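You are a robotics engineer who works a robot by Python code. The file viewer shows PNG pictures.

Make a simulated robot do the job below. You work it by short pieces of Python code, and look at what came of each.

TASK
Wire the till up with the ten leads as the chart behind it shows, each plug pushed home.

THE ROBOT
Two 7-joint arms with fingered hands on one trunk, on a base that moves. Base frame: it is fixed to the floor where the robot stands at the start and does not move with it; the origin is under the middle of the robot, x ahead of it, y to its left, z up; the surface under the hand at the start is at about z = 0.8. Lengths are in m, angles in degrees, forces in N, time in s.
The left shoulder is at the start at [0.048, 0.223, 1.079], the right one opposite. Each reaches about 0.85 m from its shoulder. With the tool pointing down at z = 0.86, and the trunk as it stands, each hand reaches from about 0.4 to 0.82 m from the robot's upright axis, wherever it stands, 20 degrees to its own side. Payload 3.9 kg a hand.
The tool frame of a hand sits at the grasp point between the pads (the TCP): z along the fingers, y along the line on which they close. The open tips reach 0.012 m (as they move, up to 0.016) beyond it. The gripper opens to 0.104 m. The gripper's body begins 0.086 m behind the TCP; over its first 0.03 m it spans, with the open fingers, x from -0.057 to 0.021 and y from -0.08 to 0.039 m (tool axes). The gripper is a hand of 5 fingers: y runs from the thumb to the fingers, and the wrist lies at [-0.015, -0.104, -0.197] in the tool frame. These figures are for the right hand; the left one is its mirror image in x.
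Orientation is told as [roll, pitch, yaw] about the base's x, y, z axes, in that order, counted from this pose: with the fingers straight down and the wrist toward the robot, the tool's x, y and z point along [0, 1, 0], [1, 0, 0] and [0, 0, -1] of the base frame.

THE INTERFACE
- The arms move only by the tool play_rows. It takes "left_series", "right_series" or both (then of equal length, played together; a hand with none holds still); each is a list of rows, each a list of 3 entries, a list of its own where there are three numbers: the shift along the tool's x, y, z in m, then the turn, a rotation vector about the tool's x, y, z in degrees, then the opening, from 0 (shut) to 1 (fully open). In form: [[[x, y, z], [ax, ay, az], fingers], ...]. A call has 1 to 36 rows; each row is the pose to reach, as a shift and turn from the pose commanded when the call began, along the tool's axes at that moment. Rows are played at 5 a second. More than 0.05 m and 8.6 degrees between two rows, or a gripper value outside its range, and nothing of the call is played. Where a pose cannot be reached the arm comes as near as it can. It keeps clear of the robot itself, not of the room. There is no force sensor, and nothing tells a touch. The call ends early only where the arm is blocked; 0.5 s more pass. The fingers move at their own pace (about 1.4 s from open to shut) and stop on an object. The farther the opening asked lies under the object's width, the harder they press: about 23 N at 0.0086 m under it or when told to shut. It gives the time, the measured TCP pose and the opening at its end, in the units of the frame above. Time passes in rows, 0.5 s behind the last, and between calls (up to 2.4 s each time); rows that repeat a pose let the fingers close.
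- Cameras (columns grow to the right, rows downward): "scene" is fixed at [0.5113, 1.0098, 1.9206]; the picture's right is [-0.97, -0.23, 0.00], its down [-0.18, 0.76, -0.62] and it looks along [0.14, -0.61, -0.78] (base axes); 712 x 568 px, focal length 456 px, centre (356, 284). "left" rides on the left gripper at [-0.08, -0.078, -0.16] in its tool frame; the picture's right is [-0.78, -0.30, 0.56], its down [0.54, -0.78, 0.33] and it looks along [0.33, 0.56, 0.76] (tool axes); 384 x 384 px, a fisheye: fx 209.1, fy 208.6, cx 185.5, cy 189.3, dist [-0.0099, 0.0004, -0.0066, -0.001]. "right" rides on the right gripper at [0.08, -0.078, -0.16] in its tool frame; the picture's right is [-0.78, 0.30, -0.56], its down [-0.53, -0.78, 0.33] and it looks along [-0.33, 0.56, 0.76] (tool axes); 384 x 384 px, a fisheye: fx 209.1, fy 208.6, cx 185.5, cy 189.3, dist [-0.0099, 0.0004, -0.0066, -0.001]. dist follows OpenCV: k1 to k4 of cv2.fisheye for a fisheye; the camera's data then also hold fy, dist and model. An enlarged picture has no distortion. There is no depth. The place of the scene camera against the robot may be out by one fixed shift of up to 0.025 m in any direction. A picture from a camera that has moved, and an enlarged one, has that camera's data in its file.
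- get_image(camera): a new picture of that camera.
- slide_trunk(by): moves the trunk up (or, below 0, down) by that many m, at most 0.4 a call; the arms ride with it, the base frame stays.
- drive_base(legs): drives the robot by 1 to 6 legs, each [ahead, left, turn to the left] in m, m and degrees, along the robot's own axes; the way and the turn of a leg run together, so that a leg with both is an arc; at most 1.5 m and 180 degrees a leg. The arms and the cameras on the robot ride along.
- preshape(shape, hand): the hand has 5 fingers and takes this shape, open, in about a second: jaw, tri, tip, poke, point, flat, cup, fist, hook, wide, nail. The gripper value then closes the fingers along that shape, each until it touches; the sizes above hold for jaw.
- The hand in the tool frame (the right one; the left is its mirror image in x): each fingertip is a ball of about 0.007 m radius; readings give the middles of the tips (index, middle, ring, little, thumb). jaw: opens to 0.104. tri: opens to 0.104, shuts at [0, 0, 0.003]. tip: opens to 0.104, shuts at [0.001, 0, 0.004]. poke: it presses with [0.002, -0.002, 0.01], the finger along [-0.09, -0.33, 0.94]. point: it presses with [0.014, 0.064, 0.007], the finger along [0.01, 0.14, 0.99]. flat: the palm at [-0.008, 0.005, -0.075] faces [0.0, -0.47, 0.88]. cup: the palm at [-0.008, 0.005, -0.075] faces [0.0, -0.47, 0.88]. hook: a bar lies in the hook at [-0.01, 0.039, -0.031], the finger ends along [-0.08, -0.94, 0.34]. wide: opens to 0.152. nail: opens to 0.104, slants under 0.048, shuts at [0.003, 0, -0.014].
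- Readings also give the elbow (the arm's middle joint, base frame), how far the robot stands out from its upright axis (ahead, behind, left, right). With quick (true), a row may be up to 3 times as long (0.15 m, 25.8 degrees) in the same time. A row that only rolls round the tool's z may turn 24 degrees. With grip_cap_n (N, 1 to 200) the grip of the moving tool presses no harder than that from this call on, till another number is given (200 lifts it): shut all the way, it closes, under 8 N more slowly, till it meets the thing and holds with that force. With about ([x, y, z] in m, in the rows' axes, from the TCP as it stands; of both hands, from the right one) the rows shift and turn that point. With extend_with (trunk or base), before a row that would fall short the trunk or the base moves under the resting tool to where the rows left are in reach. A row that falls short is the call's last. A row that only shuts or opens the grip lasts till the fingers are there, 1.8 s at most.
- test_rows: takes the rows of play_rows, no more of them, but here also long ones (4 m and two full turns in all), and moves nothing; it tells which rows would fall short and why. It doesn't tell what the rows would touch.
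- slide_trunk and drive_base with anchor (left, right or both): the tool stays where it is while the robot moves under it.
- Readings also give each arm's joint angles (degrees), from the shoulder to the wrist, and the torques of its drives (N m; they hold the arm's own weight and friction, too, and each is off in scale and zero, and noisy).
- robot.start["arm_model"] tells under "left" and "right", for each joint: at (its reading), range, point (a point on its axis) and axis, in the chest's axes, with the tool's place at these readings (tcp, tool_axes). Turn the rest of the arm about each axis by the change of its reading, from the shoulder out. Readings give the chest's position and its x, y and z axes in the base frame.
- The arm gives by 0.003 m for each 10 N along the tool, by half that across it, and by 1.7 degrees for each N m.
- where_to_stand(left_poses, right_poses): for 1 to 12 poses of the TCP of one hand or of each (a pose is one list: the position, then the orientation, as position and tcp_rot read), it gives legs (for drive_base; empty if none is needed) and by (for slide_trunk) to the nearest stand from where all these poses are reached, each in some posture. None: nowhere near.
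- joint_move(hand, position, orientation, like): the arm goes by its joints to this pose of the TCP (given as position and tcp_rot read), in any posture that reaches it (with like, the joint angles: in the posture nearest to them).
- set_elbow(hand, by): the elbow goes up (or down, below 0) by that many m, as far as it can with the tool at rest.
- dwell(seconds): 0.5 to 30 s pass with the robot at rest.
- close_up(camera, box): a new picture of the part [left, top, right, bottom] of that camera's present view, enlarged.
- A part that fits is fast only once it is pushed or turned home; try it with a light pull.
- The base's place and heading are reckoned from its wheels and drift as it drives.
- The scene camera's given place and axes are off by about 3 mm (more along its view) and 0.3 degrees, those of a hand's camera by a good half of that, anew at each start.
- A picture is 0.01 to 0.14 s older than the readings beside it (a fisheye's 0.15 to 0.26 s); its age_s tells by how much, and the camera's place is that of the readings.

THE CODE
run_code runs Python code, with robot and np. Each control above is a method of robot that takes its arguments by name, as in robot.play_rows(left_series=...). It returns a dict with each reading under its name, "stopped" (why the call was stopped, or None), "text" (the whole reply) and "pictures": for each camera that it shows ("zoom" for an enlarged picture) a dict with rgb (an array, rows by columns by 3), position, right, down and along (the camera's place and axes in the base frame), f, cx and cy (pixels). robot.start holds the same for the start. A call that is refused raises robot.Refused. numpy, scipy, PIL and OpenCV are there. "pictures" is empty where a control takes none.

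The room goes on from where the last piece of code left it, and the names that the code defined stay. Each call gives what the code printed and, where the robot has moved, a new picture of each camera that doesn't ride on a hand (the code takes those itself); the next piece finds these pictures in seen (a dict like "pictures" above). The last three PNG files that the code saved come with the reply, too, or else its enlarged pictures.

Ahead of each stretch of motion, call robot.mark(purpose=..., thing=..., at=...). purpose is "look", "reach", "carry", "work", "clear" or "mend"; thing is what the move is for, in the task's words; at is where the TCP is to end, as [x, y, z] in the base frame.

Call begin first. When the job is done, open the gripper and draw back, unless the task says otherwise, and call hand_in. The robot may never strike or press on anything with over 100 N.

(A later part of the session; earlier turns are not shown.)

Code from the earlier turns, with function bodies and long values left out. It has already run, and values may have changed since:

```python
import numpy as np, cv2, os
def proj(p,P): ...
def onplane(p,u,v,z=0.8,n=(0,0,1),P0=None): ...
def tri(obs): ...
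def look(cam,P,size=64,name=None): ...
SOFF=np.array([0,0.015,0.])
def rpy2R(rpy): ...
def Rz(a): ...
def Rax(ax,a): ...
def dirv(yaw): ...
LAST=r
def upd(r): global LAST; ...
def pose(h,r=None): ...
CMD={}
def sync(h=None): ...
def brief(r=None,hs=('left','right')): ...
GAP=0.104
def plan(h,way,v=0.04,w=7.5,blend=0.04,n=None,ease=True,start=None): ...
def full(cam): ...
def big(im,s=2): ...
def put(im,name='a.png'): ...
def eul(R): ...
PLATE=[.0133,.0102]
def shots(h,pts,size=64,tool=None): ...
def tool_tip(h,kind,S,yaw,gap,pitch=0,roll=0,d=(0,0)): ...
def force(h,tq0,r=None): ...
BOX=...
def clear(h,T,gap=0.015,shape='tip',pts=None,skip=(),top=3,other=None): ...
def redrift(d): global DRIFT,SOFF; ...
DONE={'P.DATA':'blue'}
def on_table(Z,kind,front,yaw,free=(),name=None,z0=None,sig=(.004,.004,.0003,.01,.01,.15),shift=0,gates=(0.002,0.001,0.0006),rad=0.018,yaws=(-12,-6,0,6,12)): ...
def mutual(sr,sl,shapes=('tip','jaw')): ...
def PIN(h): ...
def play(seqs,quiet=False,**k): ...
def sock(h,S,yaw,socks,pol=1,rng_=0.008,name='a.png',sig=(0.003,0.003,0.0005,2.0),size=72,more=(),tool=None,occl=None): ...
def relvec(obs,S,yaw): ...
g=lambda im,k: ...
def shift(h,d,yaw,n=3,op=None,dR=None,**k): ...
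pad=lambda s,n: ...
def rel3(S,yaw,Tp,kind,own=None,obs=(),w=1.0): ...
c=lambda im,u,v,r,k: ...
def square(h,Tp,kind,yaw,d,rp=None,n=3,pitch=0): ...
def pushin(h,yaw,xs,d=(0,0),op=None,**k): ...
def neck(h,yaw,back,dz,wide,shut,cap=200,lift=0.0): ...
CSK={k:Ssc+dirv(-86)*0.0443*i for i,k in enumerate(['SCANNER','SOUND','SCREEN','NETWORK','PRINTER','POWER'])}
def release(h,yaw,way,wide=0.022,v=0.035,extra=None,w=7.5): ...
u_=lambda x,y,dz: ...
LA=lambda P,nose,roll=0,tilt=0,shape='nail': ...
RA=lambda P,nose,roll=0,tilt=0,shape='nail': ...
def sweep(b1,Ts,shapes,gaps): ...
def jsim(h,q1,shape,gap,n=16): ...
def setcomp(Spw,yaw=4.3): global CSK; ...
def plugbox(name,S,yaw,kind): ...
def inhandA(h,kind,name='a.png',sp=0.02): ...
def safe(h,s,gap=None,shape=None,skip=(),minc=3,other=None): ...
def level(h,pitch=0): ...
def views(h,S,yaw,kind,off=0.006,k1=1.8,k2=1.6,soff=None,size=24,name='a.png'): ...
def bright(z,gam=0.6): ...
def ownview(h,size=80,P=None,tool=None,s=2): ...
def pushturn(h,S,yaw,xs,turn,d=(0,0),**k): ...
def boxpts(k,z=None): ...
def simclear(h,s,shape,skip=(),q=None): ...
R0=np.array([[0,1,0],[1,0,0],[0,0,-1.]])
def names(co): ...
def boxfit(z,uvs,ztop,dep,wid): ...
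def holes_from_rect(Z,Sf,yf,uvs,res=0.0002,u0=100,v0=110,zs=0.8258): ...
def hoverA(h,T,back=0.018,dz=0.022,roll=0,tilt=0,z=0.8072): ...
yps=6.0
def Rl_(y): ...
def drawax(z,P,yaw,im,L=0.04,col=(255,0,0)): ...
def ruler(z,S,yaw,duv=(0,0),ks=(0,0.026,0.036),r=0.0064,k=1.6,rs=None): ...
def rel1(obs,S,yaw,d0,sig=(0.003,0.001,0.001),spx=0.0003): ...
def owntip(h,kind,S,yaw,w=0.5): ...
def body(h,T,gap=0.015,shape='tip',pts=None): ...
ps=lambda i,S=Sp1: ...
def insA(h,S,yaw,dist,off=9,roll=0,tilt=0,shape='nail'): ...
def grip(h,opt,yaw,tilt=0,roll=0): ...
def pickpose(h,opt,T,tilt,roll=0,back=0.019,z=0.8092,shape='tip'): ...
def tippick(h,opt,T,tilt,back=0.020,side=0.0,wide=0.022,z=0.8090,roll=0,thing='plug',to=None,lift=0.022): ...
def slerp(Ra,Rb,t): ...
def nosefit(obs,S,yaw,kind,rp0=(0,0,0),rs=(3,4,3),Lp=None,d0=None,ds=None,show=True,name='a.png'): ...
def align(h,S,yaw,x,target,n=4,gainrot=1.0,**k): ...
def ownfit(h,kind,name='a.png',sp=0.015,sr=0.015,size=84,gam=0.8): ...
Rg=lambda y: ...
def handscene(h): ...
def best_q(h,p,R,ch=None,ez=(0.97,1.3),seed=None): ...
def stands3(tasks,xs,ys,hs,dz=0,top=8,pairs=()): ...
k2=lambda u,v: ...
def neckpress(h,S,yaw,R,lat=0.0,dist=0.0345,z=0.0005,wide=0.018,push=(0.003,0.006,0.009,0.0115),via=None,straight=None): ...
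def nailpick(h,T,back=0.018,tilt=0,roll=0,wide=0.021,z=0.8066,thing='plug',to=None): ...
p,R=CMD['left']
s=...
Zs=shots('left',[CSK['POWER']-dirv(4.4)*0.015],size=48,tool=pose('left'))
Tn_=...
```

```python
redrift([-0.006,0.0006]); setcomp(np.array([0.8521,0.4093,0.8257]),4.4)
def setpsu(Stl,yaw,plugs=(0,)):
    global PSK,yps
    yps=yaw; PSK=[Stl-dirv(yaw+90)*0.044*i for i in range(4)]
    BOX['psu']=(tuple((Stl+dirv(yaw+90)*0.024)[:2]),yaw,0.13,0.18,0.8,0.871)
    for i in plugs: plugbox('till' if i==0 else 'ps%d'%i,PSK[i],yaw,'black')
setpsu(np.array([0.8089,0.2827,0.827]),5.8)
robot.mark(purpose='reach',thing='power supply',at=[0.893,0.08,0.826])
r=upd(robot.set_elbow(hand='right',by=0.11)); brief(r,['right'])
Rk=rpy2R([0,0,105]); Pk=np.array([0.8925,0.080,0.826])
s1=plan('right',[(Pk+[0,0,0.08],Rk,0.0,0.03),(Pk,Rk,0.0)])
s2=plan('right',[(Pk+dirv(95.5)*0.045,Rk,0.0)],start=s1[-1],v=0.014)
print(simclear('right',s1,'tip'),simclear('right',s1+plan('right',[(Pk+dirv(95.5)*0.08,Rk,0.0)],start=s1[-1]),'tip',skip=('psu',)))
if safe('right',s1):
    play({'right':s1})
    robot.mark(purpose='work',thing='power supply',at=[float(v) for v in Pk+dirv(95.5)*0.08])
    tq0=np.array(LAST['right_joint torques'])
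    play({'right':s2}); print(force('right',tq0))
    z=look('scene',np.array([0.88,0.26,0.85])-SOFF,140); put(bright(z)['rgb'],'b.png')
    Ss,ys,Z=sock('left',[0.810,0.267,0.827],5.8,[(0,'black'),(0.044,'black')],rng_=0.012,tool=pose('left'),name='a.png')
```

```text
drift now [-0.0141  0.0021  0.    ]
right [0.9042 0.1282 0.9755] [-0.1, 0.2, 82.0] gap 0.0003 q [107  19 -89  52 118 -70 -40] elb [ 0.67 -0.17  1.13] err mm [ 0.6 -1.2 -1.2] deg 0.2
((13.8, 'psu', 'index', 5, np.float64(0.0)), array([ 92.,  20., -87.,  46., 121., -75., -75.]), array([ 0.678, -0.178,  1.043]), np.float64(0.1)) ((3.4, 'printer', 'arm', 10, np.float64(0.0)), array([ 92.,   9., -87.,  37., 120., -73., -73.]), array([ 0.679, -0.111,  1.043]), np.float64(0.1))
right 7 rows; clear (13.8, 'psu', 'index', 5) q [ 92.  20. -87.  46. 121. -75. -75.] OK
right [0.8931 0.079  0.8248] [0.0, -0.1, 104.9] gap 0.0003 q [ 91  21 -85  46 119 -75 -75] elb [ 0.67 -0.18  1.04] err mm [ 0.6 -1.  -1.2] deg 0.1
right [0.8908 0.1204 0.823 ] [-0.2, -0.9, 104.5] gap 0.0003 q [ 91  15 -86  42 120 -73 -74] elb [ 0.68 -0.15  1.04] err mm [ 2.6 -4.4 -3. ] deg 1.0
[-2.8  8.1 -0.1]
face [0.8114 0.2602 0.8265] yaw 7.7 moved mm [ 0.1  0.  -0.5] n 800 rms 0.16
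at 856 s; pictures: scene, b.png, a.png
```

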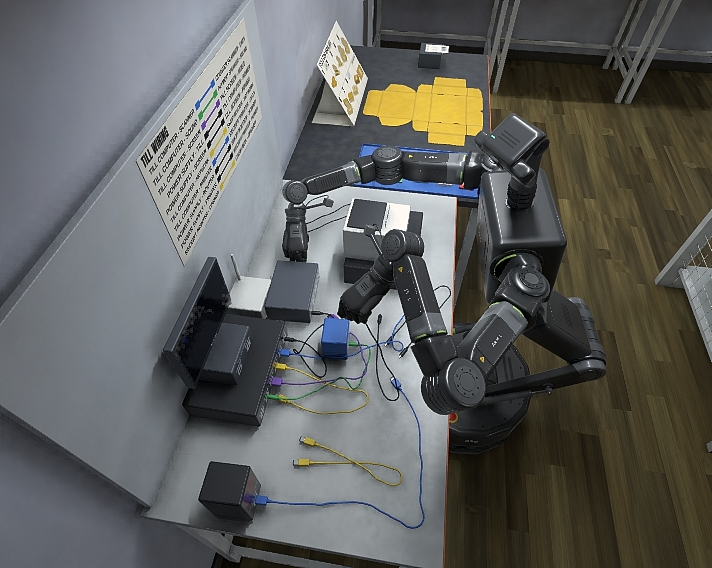

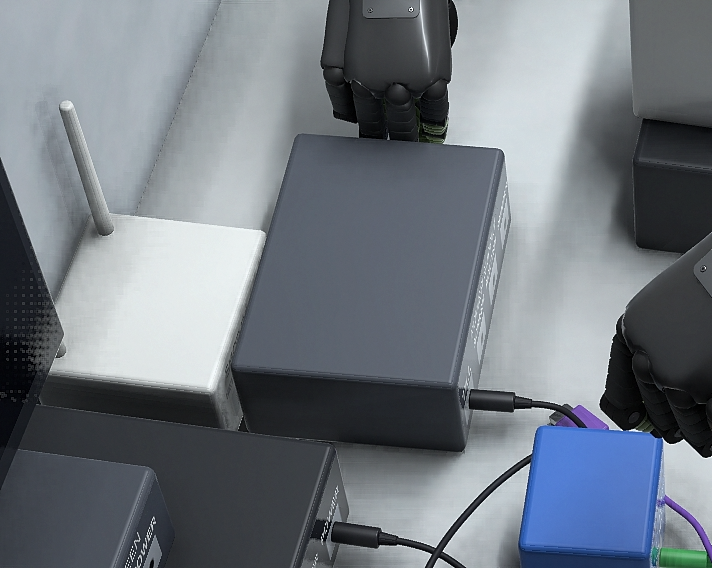

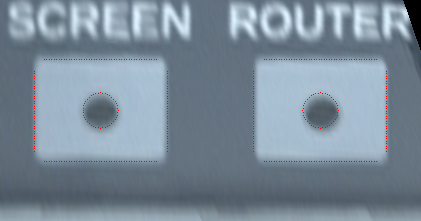

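```python
r=upd(robot.set_elbow(hand='right',by=0.04)); brief(r,['right'])
Rk2=rpy2R([0,0,100]); p1=CMD['right'][0]+dirv(96)*0.038+dirv(6)*-0.005
s3=plan('right',[(p1,Rk2,0.0)],v=0.012)
print(simclear('right',s3,'tip',skip=('psu',)))
if safe('right',s3,skip=('psu',)):
    play({'right':s3}); print(force('right',tq0))
    z=look('scene',np.array([0.88,0.29,0.85])-SOFF,140); put(bright(z)['rgb'],'b.png')
    Ss,ys,Z=sock('left',[0.807,0.298,0.827],5.8,[(0,'black'),(0.044,'black'),(0.088,'black')],rng_=0.012,tool=pose('left'),name='a.png')
```

```text
right [0.8905 0.1209 0.8232] [-0.1, -0.5, 104.6] gap 0.0003 q [  99   14 -109   42  143  -67  -80] elb [ 0.68 -0.14  1.08] err mm [ 2.3 -3.9 -2.8] deg 0.6
((15.0, 'table', 'index', 0, np.float64(0.1)), array([ 100.,   11., -111.,   45.,  142.,  -61.,  -71.]), array([ 0.681, -0.125,  1.083]), np.float64(0.2))
right 6 rows; clear (15.0, 'table', 'index', 0) q [ 100.   11. -111.   45.  142.  -61.  -71.] OK
right [0.883  0.1576 0.823 ] [0.0, -0.8, 99.8] gap 0.0003 q [  99   12 -106   46  138  -62  -70] elb [ 0.68 -0.13  1.07] err mm [ 3.8 -4.5 -3. ] deg 0.8
[-0.2  6.5  1.6]
face [0.8047 0.2956 0.8267] yaw 8.7 moved mm [ 0.1 -0.2 -0.3] n 1620 rms 0.16
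at 864 s; pictures: scene, b.png, a.png
```

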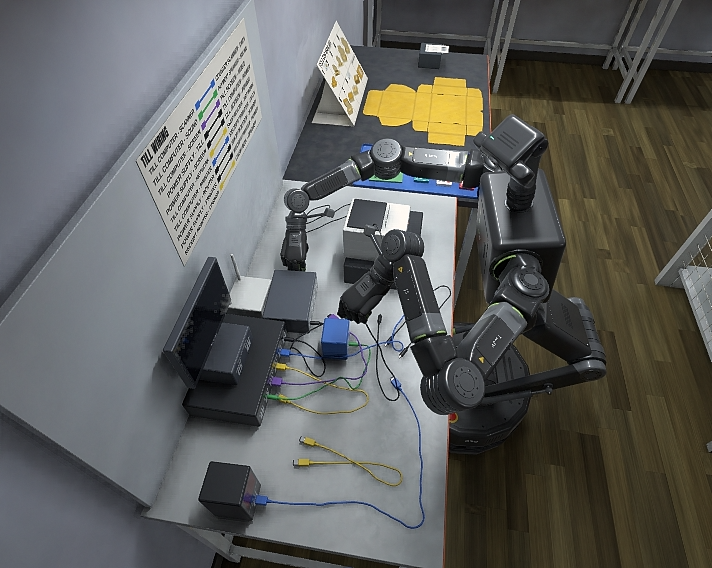

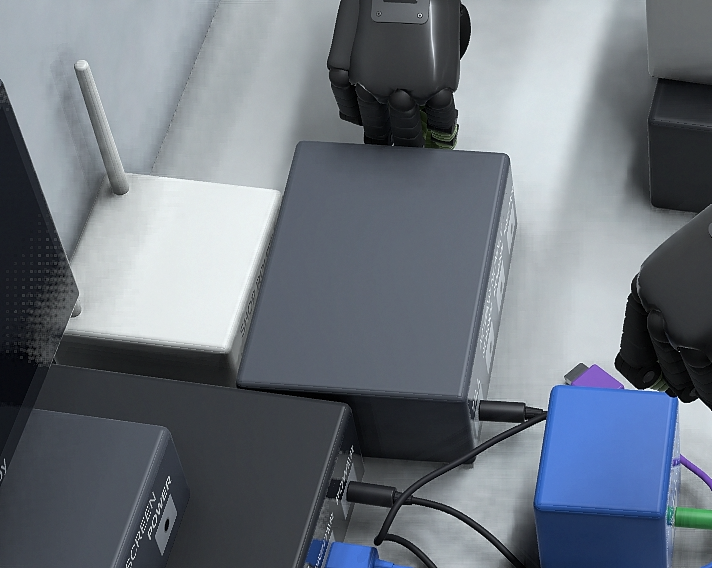

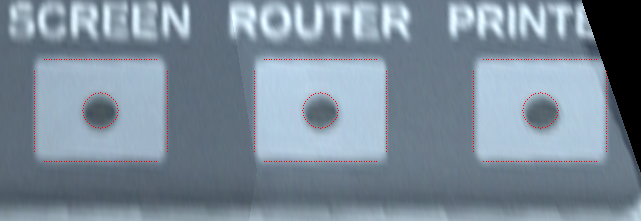

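```python
setpsu(Ss+dirv(98.2)*0.044,8.2); 
for P_ in PSK: P_[2]=0.8268
T=ownfit('left','black',sp=0.05,name='b.png'); 
level('left',0)
Tt=tool_tip('left','black',PSK[1],7.5,0.010); print(eul(Tt[1]@R0.T),clear('left',Tt,0.006,'nail',top=4),clear('left',tool_tip('left','black',PSK[1],7.5,-0.0095),0.006,'nail',top=4))
s=plan('left',[(np.array([0.72,0.35,0.97]),Rl_(80),0.0,0.04),(Tt[0]+[-0.003,-0.004,0.08],Tt[1],0.0,0.025),(Tt[0],Tt[1],0.0)])
Po=np.array([0.87,0.05,0.975]); Ro=rpy2R([0,0,84])
sr=plan('right',[(CMD['right'][0]+[0,-0.025,0.01],Rk2,0.0,0.015),(np.array([0.88,0.09,0.93]),rpy2R([0,0,95]),0.0,0.03),(Po,Ro,0.0)])
mutual(pad(sr,len(s)),s,('tip','nail'))
robot.mark(purpose='carry',thing='black lead',at=[float(x) for x in Tt[0]])
if safe('left',s,gap=0.006) and safe('right',sr,skip=('psu',)):
    play({'left':s,'right':sr})
    V=views('left',PSK[1],yps,'black',off=0.016)
```

```text
black front [0.6518 0.4027 1.0321] rpy [ -0.2  -0.3 -46.2] (242, 0.21) pinch in plug frame [-18.3  -0.2   2.8]
[ 0.1  0.  98.9] [(8.0, 'pl_till', 'index'), (15.5, 'printer', 'wrist'), (20.8, 'psu', 'index'), (21.5, 'table', 'index')] [(2.2, 'psu', 'index'), (7.9, 'pl_till', 'middle'), (21.5, 'table', 'index'), (26.3, 'printer', 'wrist')]
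mutual (85.8, 'other wrist', 'index')
left 12 rows; clear (8.0, 'pl_till', 'index', 11) q [ 104.   13. -110.   80.   83. -106.  154.] OK
right 7 rows; clear (20.9, 'table', 'index', 0) q [ 120.   33. -111.   71.  136.  -61.  -46.] OK
left [0.7666 0.2919 0.816 ] [0.1, -0.1, 98.6] gap 0.0054 q [ 109   10 -119   80   90 -100  154] elb [0.58 0.39 1.13] err mm [3.1 0.3 1.2] deg 0.3
right [0.8709 0.0495 0.9717] [0.1, -0.2, 83.9] gap 0.0003 q [ 118   34 -108   71  133  -62  -46] elb [ 0.64 -0.26  1.17] err mm [ 0.9 -0.5 -3.3] deg 0.2
at 872 s; pictures: scene, b.png, a.png
```

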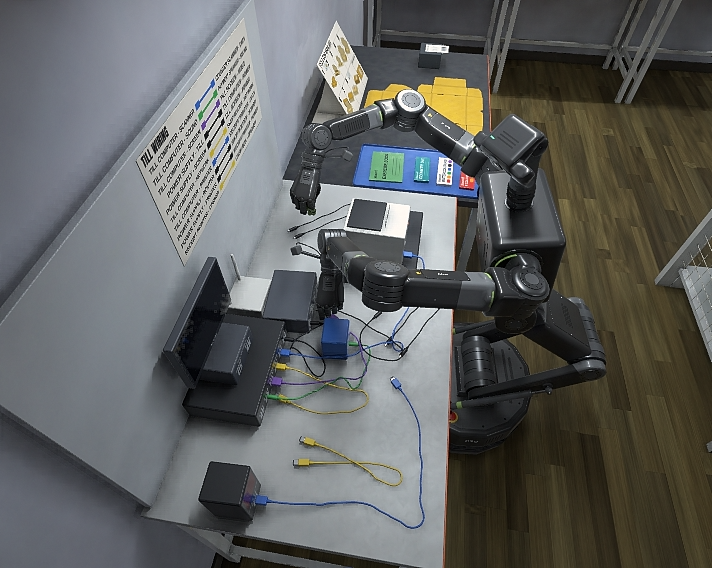

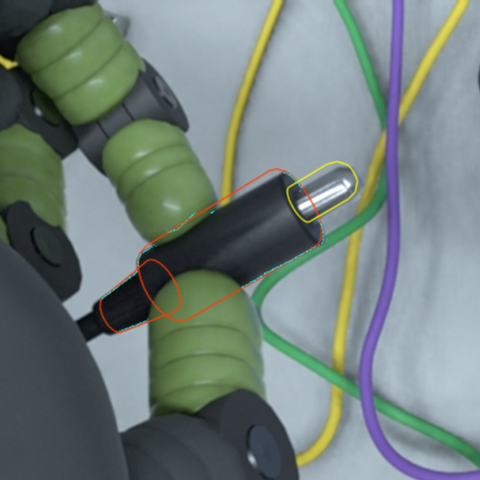

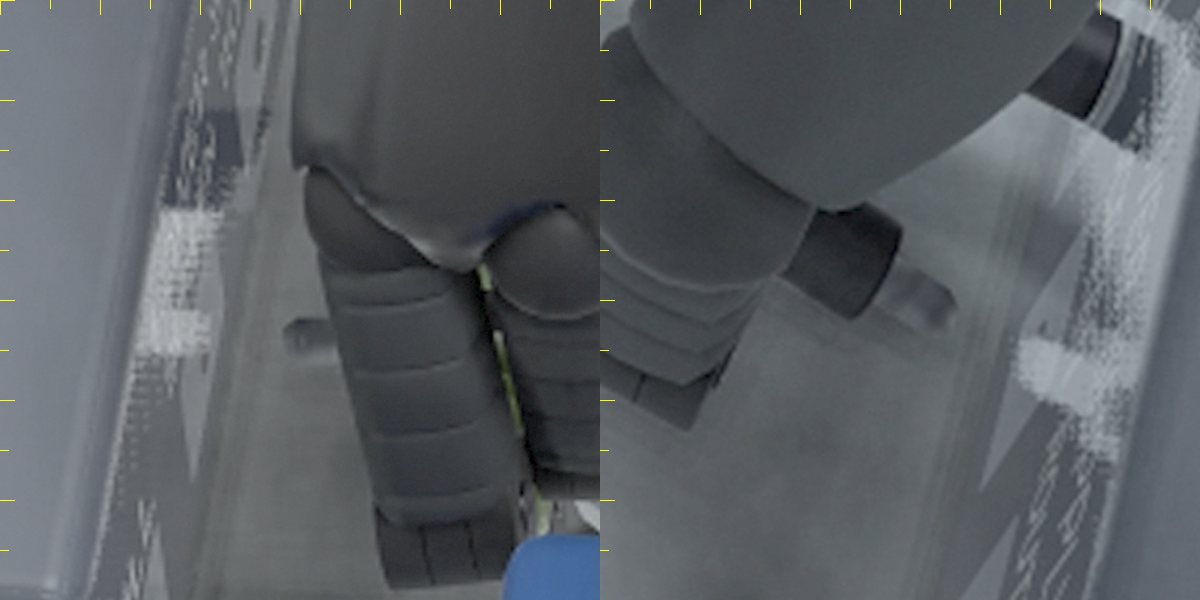

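```python
def holefrom(z,S,yaw,uv,side,k=0.94):
    """hole pixel from the plate's near bottom corner; side +1 if that corner is the left one"""
    Cn=S+dirv(yaw+90)*side*PLATE[0]-np.array([0,0,PLATE[1]]); return np.array(uv,float)+(proj(z,S)-proj(z,Cn))*k
def slope(z,S,yaw): a=proj(z,S)-proj(z,S-dirv(yaw)*0.02); return np.degrees(np.arctan2(a[1],a[0]))
S_=PSK[1]; h0=holefrom(V[0],S_,yps,(193,481),1); h1=holefrom(V[1],S_,yps,(382,489),-1); print(h0,h1,slope(V[0],S_,yps),slope(V[1],S_,yps),np.degrees(np.arctan2(43,76)))
d=relvec([(V[0],h0,(283,337)),(V[1],h1,(353,318))],S_,yps)
```

```text
[202.4987 345.5187] [439.5545 352.0644] -175.9582137111922 28.479600022730256 29.500724623499163
tip-hole (in,left,up) mm [-9.5 -1.8  0.2] res [0.27 0.05 0.23 0.07]
at 872 s; pictures: none, as the robot has not moved
```

```python
robot.mark(purpose='work',thing='black lead',at=[float(x) for x in CMD['left'][0]+dirv(yps)*0.022])
tqA=np.array(LAST['left_joint torques'])
shift('left',(0.0065,0.0018,-0.0002),yps,n=3)
V=views('left',S_,yps,'black',off=0.008)
```

```text
left [0.7714 0.2933 0.8158] [0.1, -0.2, 98.6] gap 0.0054 q [ 109   10 -119   78   90 -100  152] elb [0.58 0.4  1.13] err mm [ 1.8 -1.   1.2] deg 0.4
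at 874 s; pictures: scene, a.png
```

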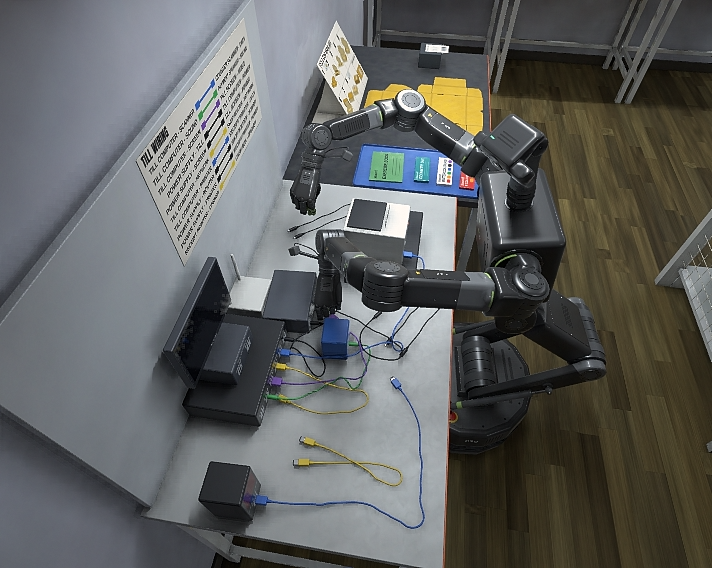

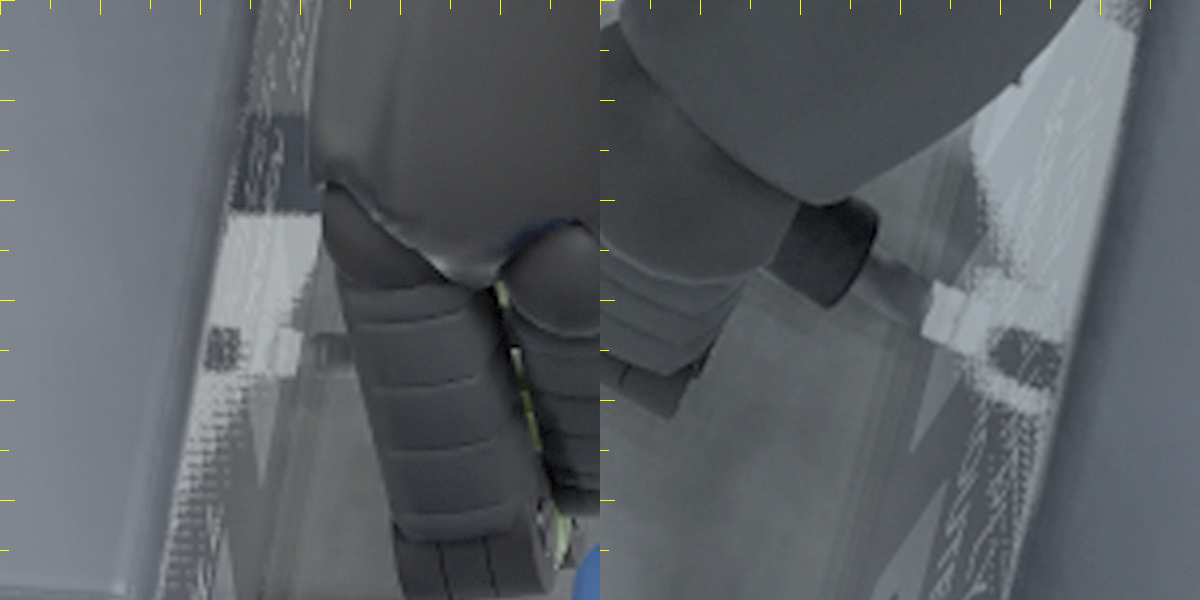

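```python
h0=holefrom(V[0],S_,yps,(262,486),1); h1=holefrom(V[1],S_,yps,(312,455),-1)
d=relvec([(V[0],h0,(302,353)),(V[1],h1,(331,306))],S_,yps)
if max(abs(d[1]),abs(d[2]))<0.0015:
    pA=pose('left')[0].copy()
    pushin('left',yps,[0.002,0.005,0.008,0.011],d=(-d[1],-d[2]))
    V=views('left',S_,yps,'black',off=0.012)
```

```text
tip-hole (in,left,up) mm [-3.8 -0.4 -0.7] res [0.35 0.07 0.3  0.09]
force [ 7.2 -0.9 -0.5] moved mm [9.5 1.  0.1] lag mm [ 0.1 -0.6  0.6] tips [-0.0041, 0.0087, -0.0144] [-0.0021, -0.0105, -0.0152]
at 879 s; pictures: scene, a.png
```

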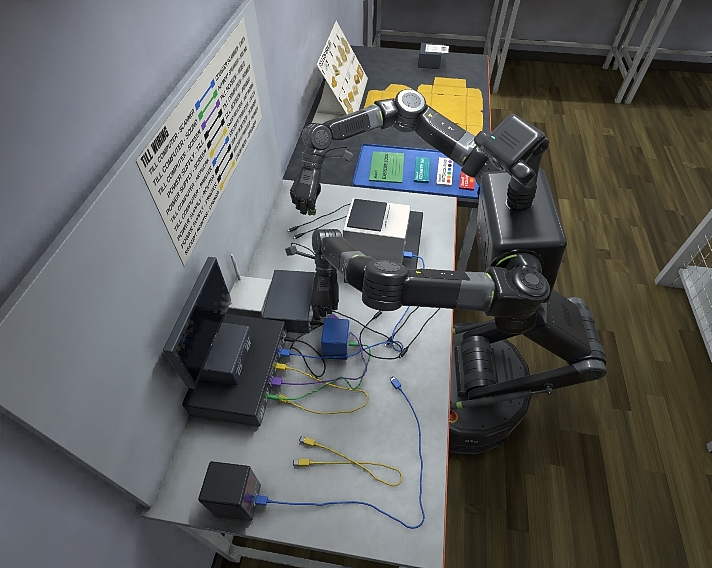

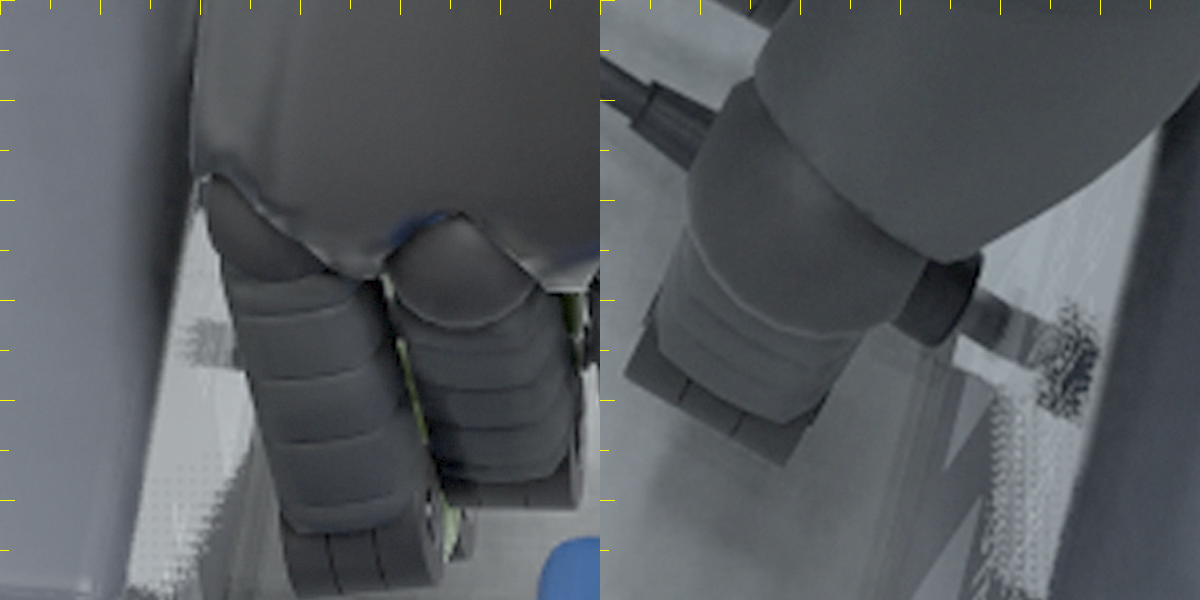

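```python
pushturn('left',S_,yps,[0.003,0.006,0.009,0.0115,0.014],3,d=(-0.0003,0))
print('total',np.round(Rz(yps).T@force('left',tqA),1),np.round(Rz(yps).T@(pose('left')[0]-pA)*1000,1))
V=views('left',S_,yps,'black',off=0.012)
```

```text
force [ 9.8 -4.4 -0.2] moved mm [ 9.9  1.  -0.4] lag mm [-3.8  1.9  0.2] tips [-0.0042, 0.0096, -0.0134] [0.0012, -0.0102, -0.0156]
total [18.1 -5.  -1.7] [19.5  2.  -0.3]
at 883 s; pictures: scene, a.png
```

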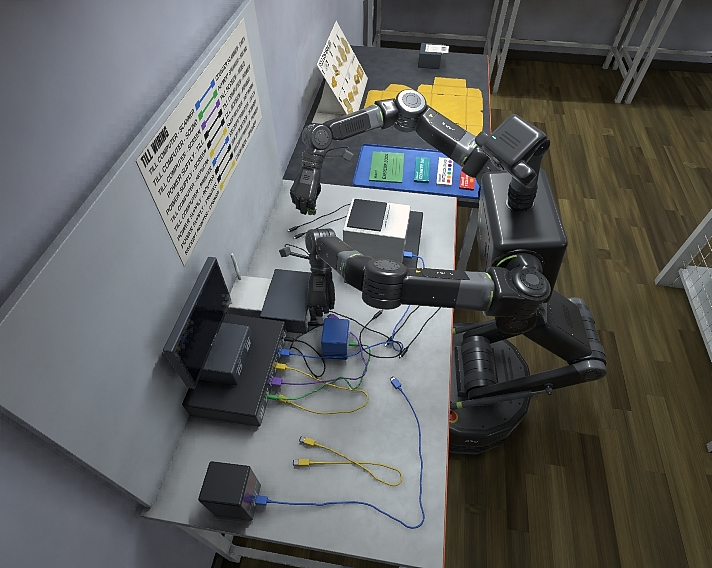

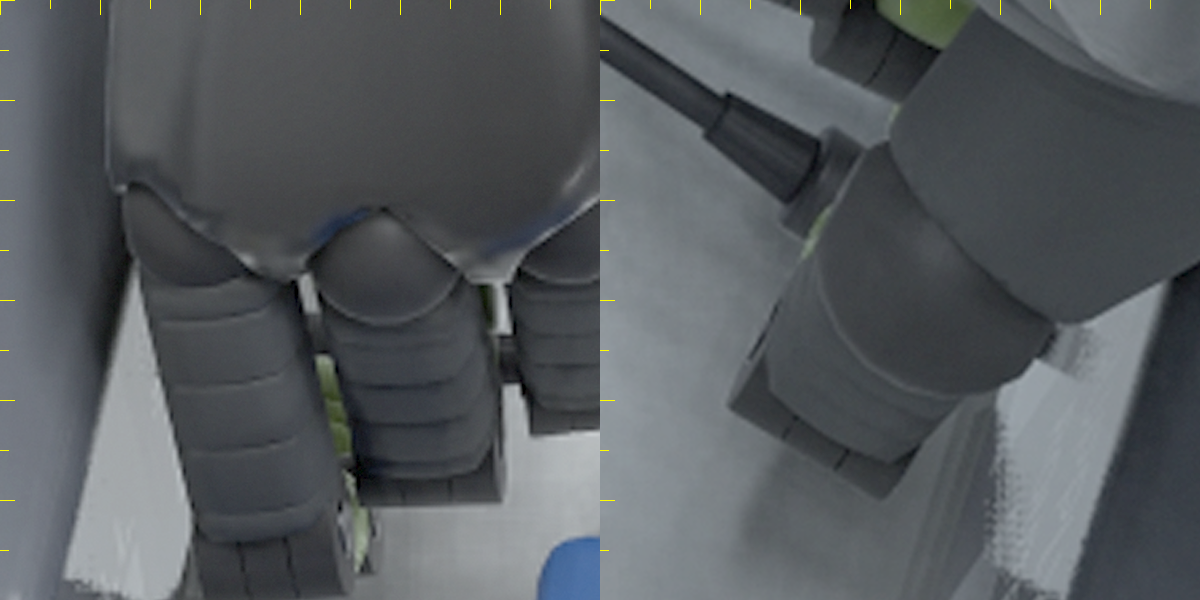

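```python
z=look('scene',np.array([0.88,0.29,0.85])-SOFF,140); put(bright(z)['rgb'],'b.png')
zr=shots('right',[PSK[2]-dirv(6)*0.005],size=60,tool=pose('right'))[0]; put(big(bright(zr)['rgb'],2),'c.png')
zo=bright(shots('left',[S_-dirv(6)*0.018],size=84,tool=CMD['left'])[0]); put(big(zo['rgb'],2),'a.png')
```

```text
at 887 s; pictures: b.png, c.png, a.png
```

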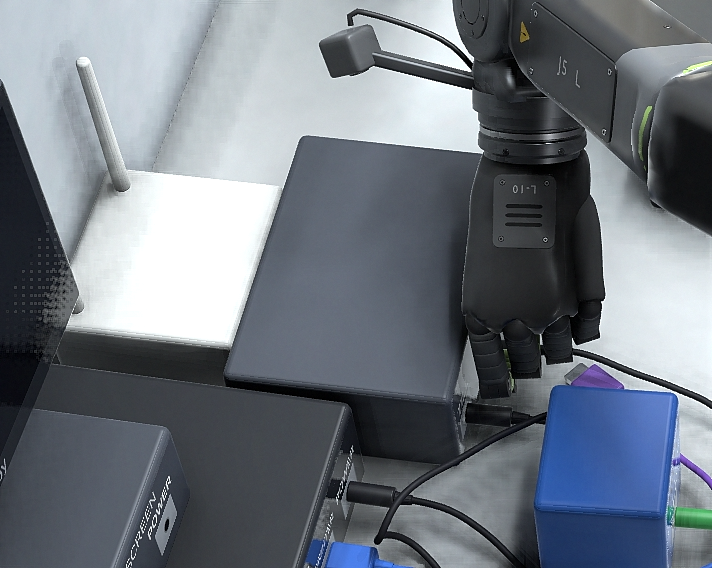

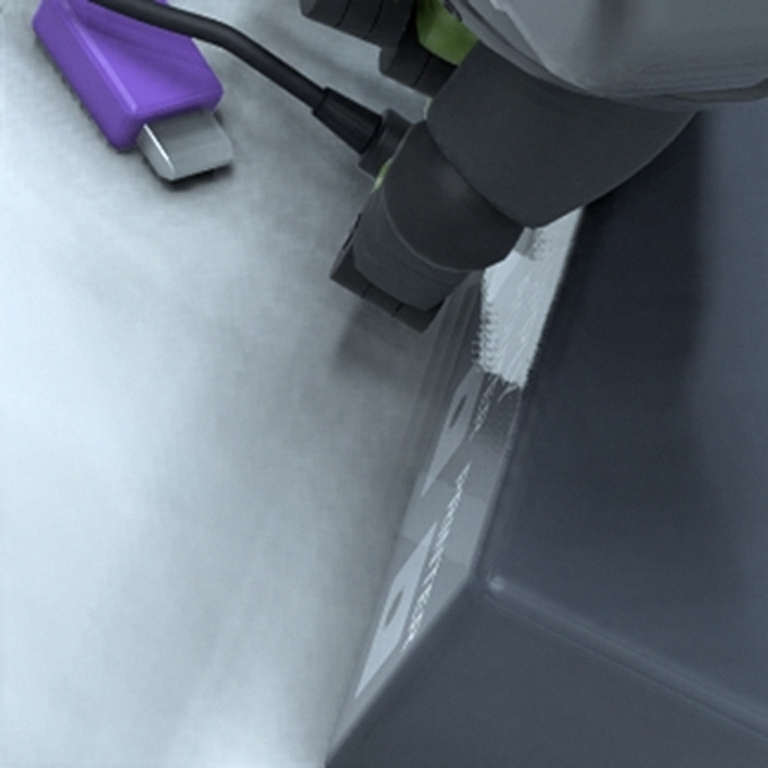

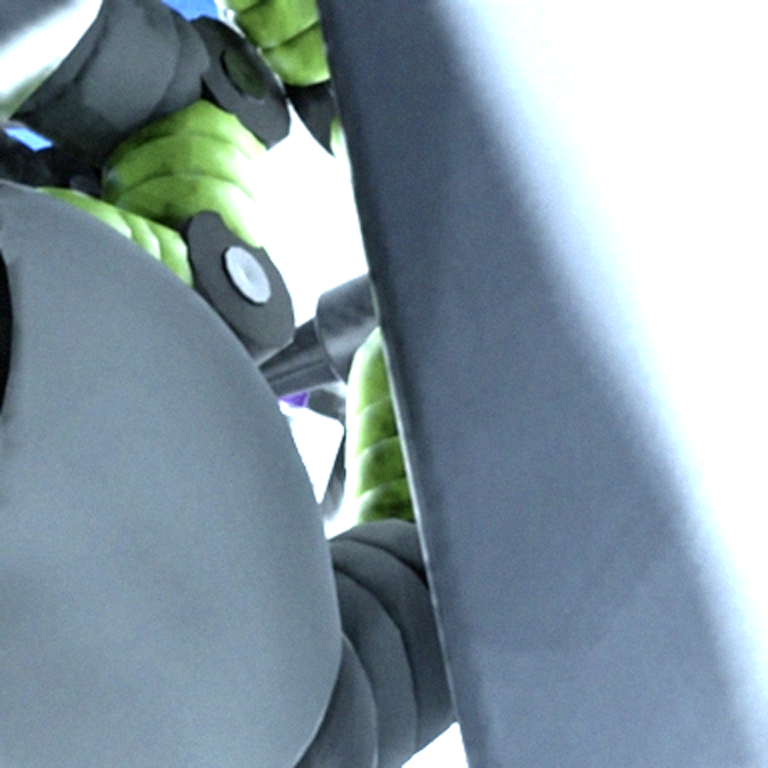

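```python
Pr=onplane(zr,*k2(458,413),0.8268); Pp=onplane(zr,*k2(393,608),0.8268); dv=Pr-Pp; print(Pr,Pp,np.linalg.norm(dv),np.degrees(np.arctan2(dv[1],dv[0]))-90)
Sx=Pr+dv/np.linalg.norm(dv)*0.044; yx=np.degrees(np.arctan2(dv[1],dv[0]))-90
z3=dict(zr); z3['rgb']=big(zr['rgb'],2); z3['f']=zr['f']*2; z3['cx']=zr['cx']*2+0.5; z3['cy']=zr['cy']*2+0.5; z3.pop('fy',None)
im=ruler(z3,Sx,yx,rs=(0.0064,0.0064,0.003),k=2.0); put(big(im[40:340,260:600],2))
```

```text
[0.8129 0.257  0.8268] [0.8174 0.2131 0.8268] 0.04414672185169982 5.789336773062132
at 887 s; pictures: a.png
```

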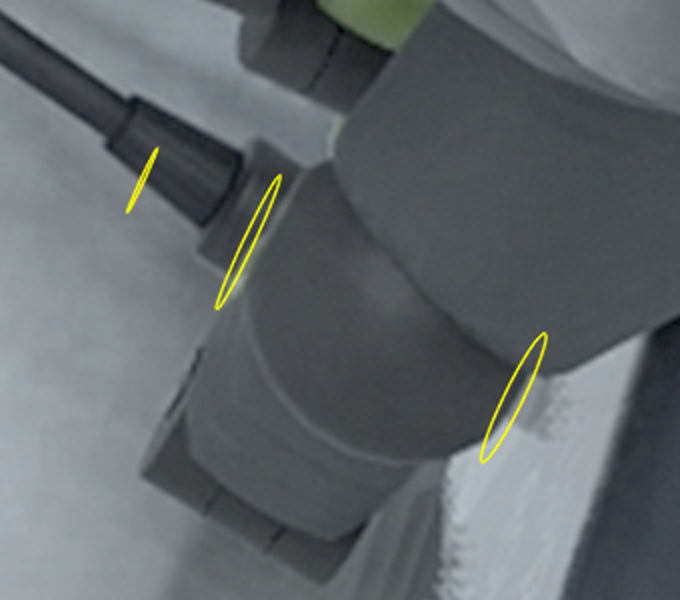

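```python
pushturn('left',Sx,5.8,[0.001,0.002,0.0035,0.005],5,d=(-0.0004,-0.0003))
print('total',np.round(Rz(5.8).T@force('left',tqA),1))
def zview(h,P,size=60,s=2):
    zr=shots(h,[P],size=size,tool=pose(h))[0]; z3=dict(zr); z3['rgb']=big(zr['rgb'],s); z3['f']=zr['f']*s; z3['cx']=zr['cx']*s+(s-1)/2; z3['cy']=zr['cy']*s+(s-1)/2; z3.pop('fy',None); return z3
z3=zview('right',PSK[2]-dirv(6)*0.005)
put(ruler(z3,Sx,yx,rs=(0.0064,0.0064,0.003),k=2.0))
```

```text
force [-0.5 -1.2  0.8] moved mm [ 4.7 -2.2 -2.1] lag mm [-4.3  1.6 -1.6] tips [-0.0042, 0.0096, -0.0134] [0.0017, -0.0089, -0.016]
total [18.  -5.  -0.3]
at 891 s; pictures: scene, a.png
```

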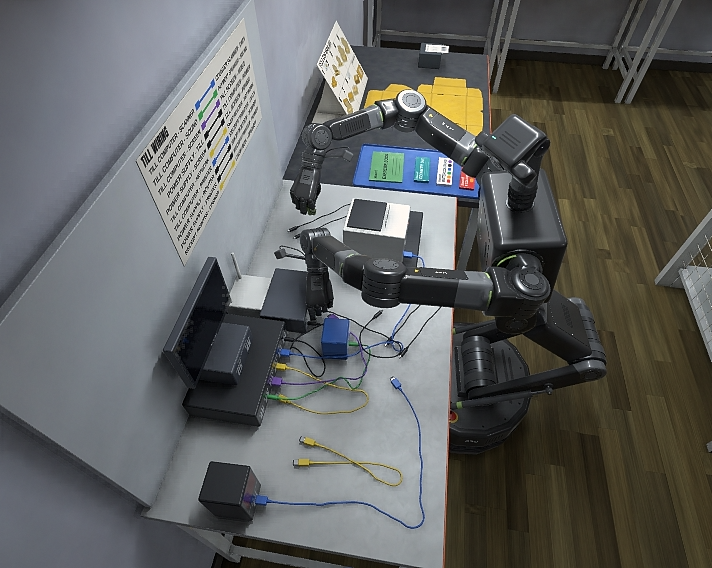

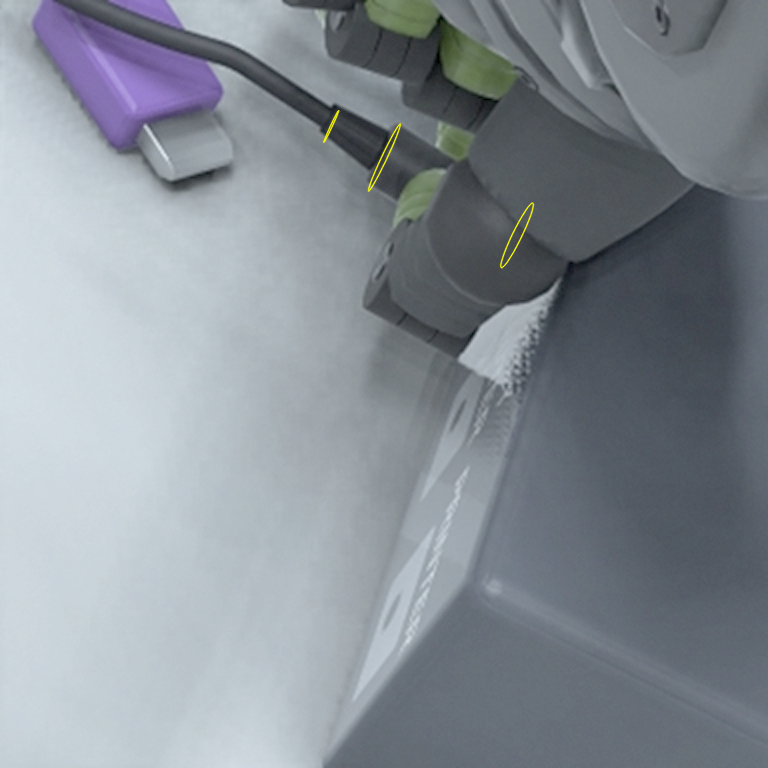

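```python
setpsu(Sx+dirv(95.8)*0.044,5.8,plugs=(0,1))
robot.mark(purpose='clear',thing='black lead',at=[0.70,0.29,0.93])
s=release('left',5.8,[(np.array([0.75,0.29,0.915]),rpy2R([0,0,90]),0.02/GAP,0.02),(np.array([0.70,0.30,0.95]),rpy2R([0,0,45]),0.021/GAP)],wide=0.018)
if safe('left',s,skip=('psu',),minc=-2):
    play({'left':s})
    V2=views('left',PSK[1],yps,'black',off=0.010,name='a.png')
    zr=shots('right',[np.array([0.62,0.32,0.82])],size=150,tool=pose('right'))[0]; put(big(g(zr['rgb'],1.1),2),'c.png')
    put(g(big(full('left')['rgb'],2),1.1),'b.png')
```

```text
left 14 rows; clear (-9.4, 'pl_ps1', 'index', 0) q [ 129.   33. -111.  119.   78.  -91.  117.] NOT OK every row is in reach
left fingertips at the last pose, as now bent (base frame): [[0.712, 0.304, 0.963], [0.694, 0.305, 1.008], [0.681, 0.315, 1.015], [0.671, 0.322, 1.02], [0.694, 0.295, 0.966]]
at 892 s; pictures: scene
```

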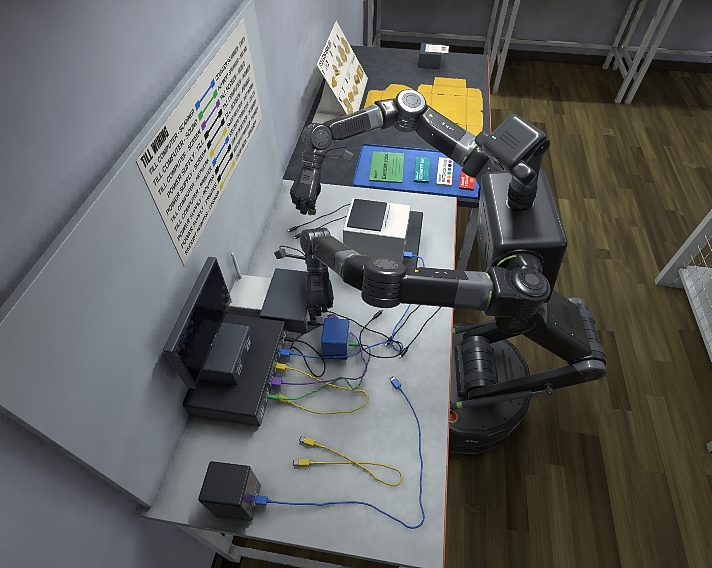

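```python
if safe('left',s,skip=('psu','pl_ps1'),minc=0):
    play({'left':s})
    V2=views('left',PSK[1],yps,'black',off=0.010,name='a.png')
    zr=shots('right',[np.array([0.62,0.32,0.82])],size=150,tool=pose('right'))[0]; put(big(g(zr['rgb'],1.1),2),'c.png')
    put(g(big(full('left')['rgb'],2),1.1),'b.png')
```

```text
left 14 rows; clear (6.5, 'pl_till', 'index', 1) q [ 129.   33. -111.  119.   78.  -91.  117.] OK
left [0.7018 0.3006 0.9482] [0.0, -0.3, 44.8] gap 0.0201 q [ 132   32 -115  119   79  -88  117] elb [0.48 0.5  1.23] err mm [ 1.8  0.6 -1.8] deg 0.4
at 900 s; pictures: scene, a.png, c.png, b.png
```

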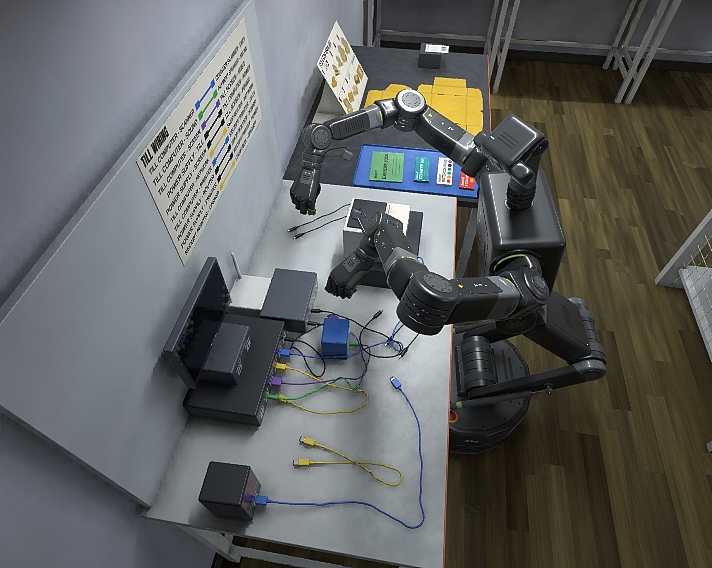

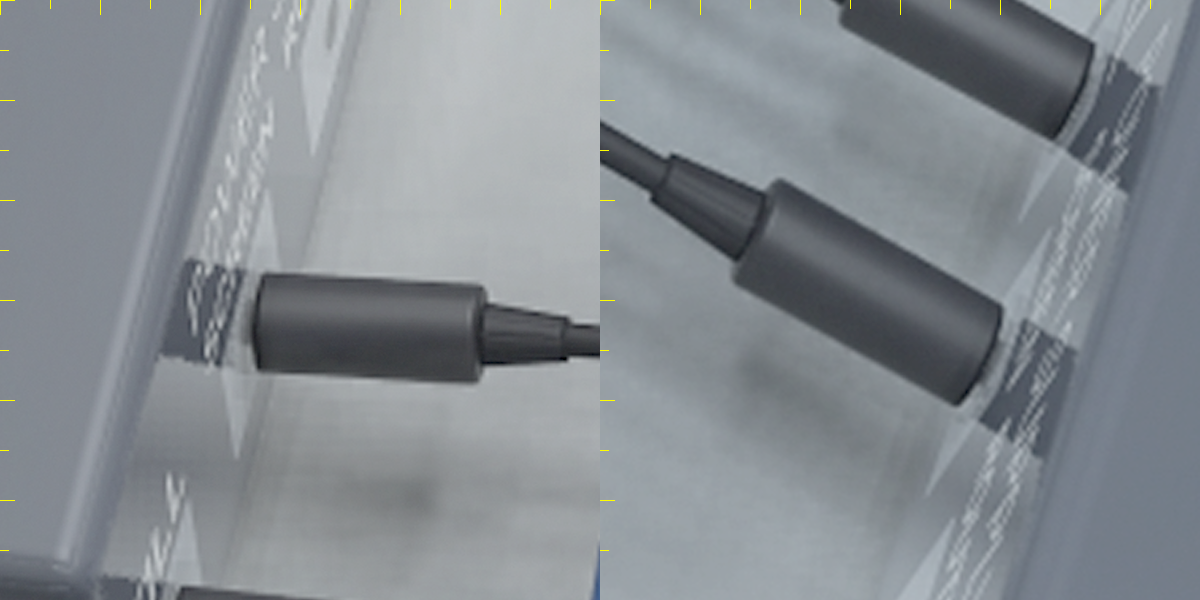

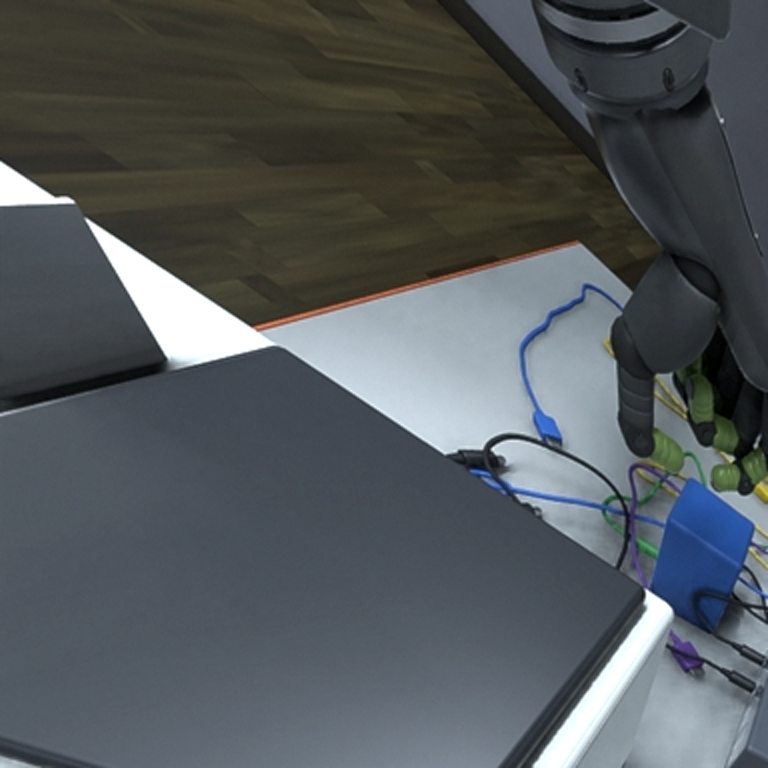

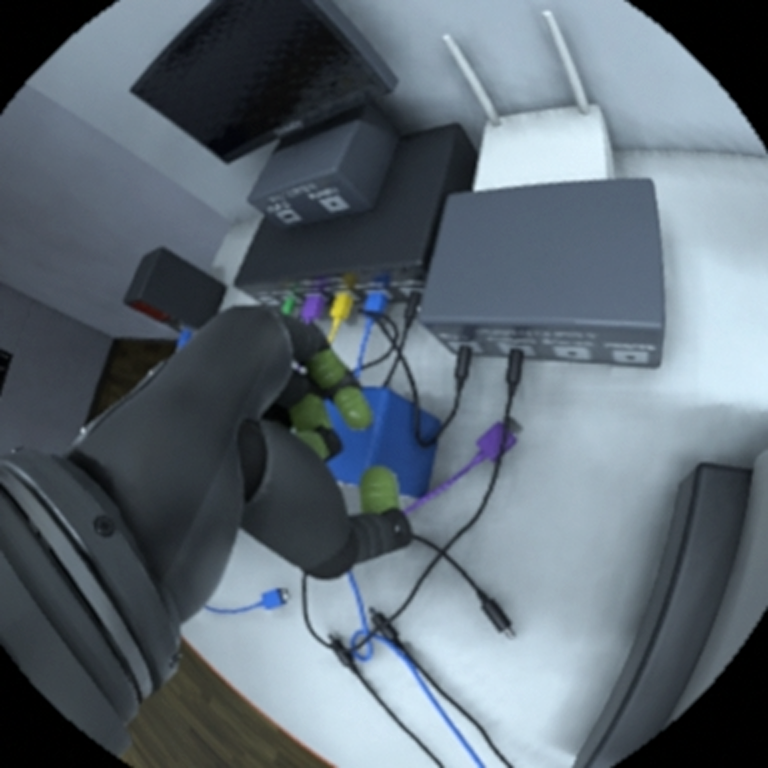

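```python
print(DONE)
print(PSK,yps)
brief()
```

```text
{'P.DATA': 'blue', 'SPK.SOUND': 'green', 'SCN.DATA': 'blue', 'PC.POWER': 'black', 'PSU.TILL': 'black', 'PC.SOUND': 'green', 'PC.NETWORK': 'yellow', 'PC.PRINTER': 'blue', 'PC.SCREEN': 'purple'}
[array([0.804 , 0.3445, 0.8268]), array([0.8085, 0.3008, 0.8268]), array([0.8129, 0.257 , 0.8268]), array([0.8174, 0.2132, 0.8268])] 5.8
left [0.7018 0.3006 0.9482] [0.0, -0.3, 44.8] gap 0.0201 q [ 132   32 -115  119   79  -88  117] elb [0.48 0.5  1.23] err mm [ 1.8  0.6 -1.8] deg 0.4
right [0.8718 0.0498 0.9713] [0.1, -0.2, 83.9] gap 0.0003 q [ 118   34 -108   71  134  -62  -46] elb [ 0.64 -0.26  1.17] err mm [ 1.8 -0.2 -3.7] deg 0.2
at 900 s; pictures: none, as the robot has not moved
```

```python
zz=views(hh:='left',PSK[1],yps,'black',off=0.012)
z=look('scene',np.array([0.75,0.3,0.82])-SOFF,130); put(big(bright(z['rgb']),900) if False else z['rgb'],'b.png')
print(z['rgb'].shape)
```

```text
(568, 712, 3)
at 904 s; pictures: a.png, b.png
```

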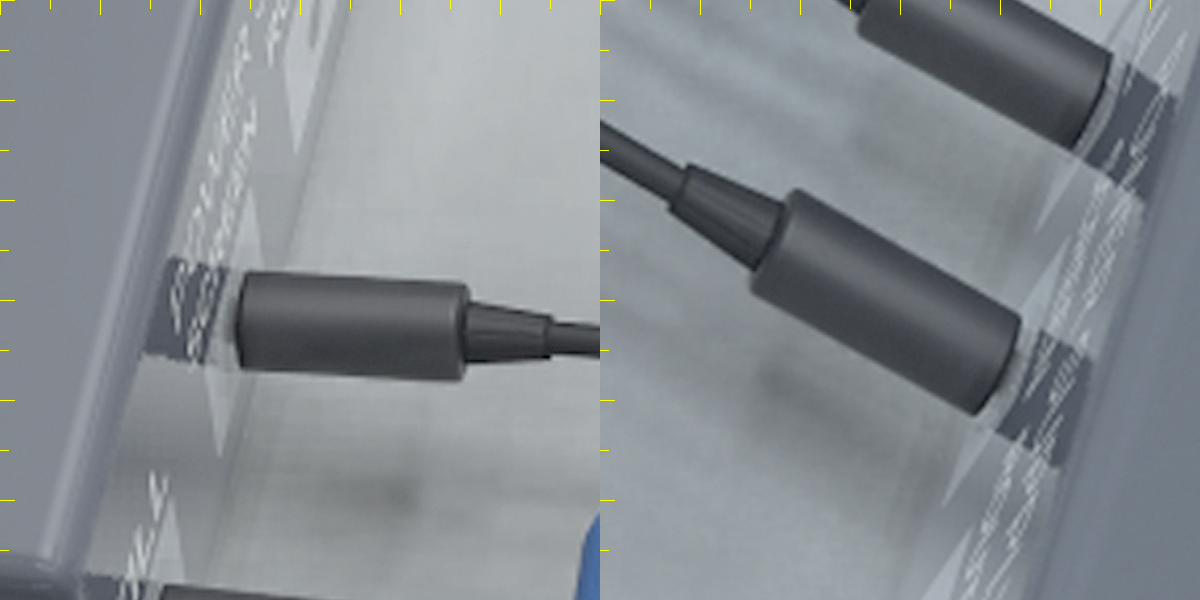

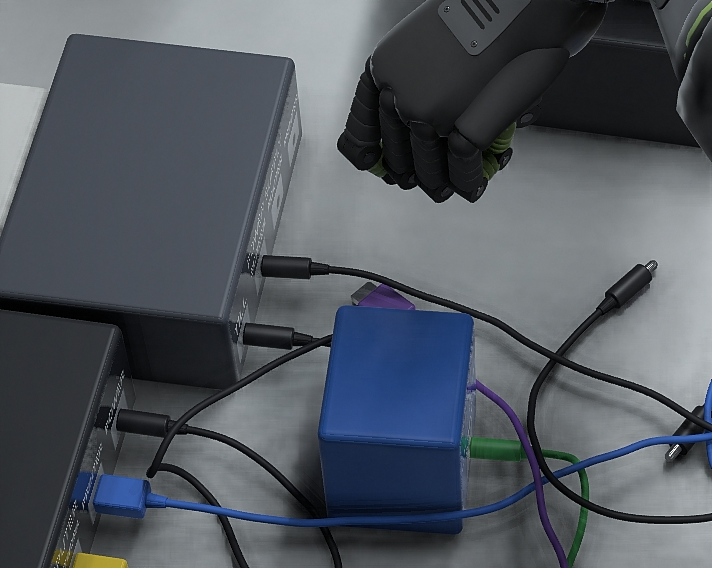

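```python
Q=Rz(yps);S=PSK[1]
for nm,a,b in [('front',(241,320),(398,364)),('rear',(467,332),(173,240)),('neckend',(552,337),(78,188))]:
    P=tri([(zz[0],*a),(zz[1],*b)])
    P=P[0] if isinstance(P,tuple) else P
    print(nm,np.round(P,4),np.round(Q.T@(P-S)*1000,1))
print(list(BOX.keys()))
```

```text
front [0.8058 0.302  0.824 ] [-2.5  1.5 -2.8]
rear [0.78   0.298  0.8243] [-28.6   0.2  -2.5]
neckend [0.7699 0.2966 0.8244] [-38.8  -0.3  -2.4]
['table', 'comp', 'scrbase', 'panel', 'router', 'ant1', 'ant2', 'psu', 'cash', 'printer', 'paper', 'speaker', 'wall', 'scanner', 'pl_spk', 'pl_pcpower', 'pl_till', 'pl_sound', 'pl_net', 'pl_pcpr', 'pl_pcscr', 'pl_ps1']
at 904 s; pictures: none, as the robot has not moved
```

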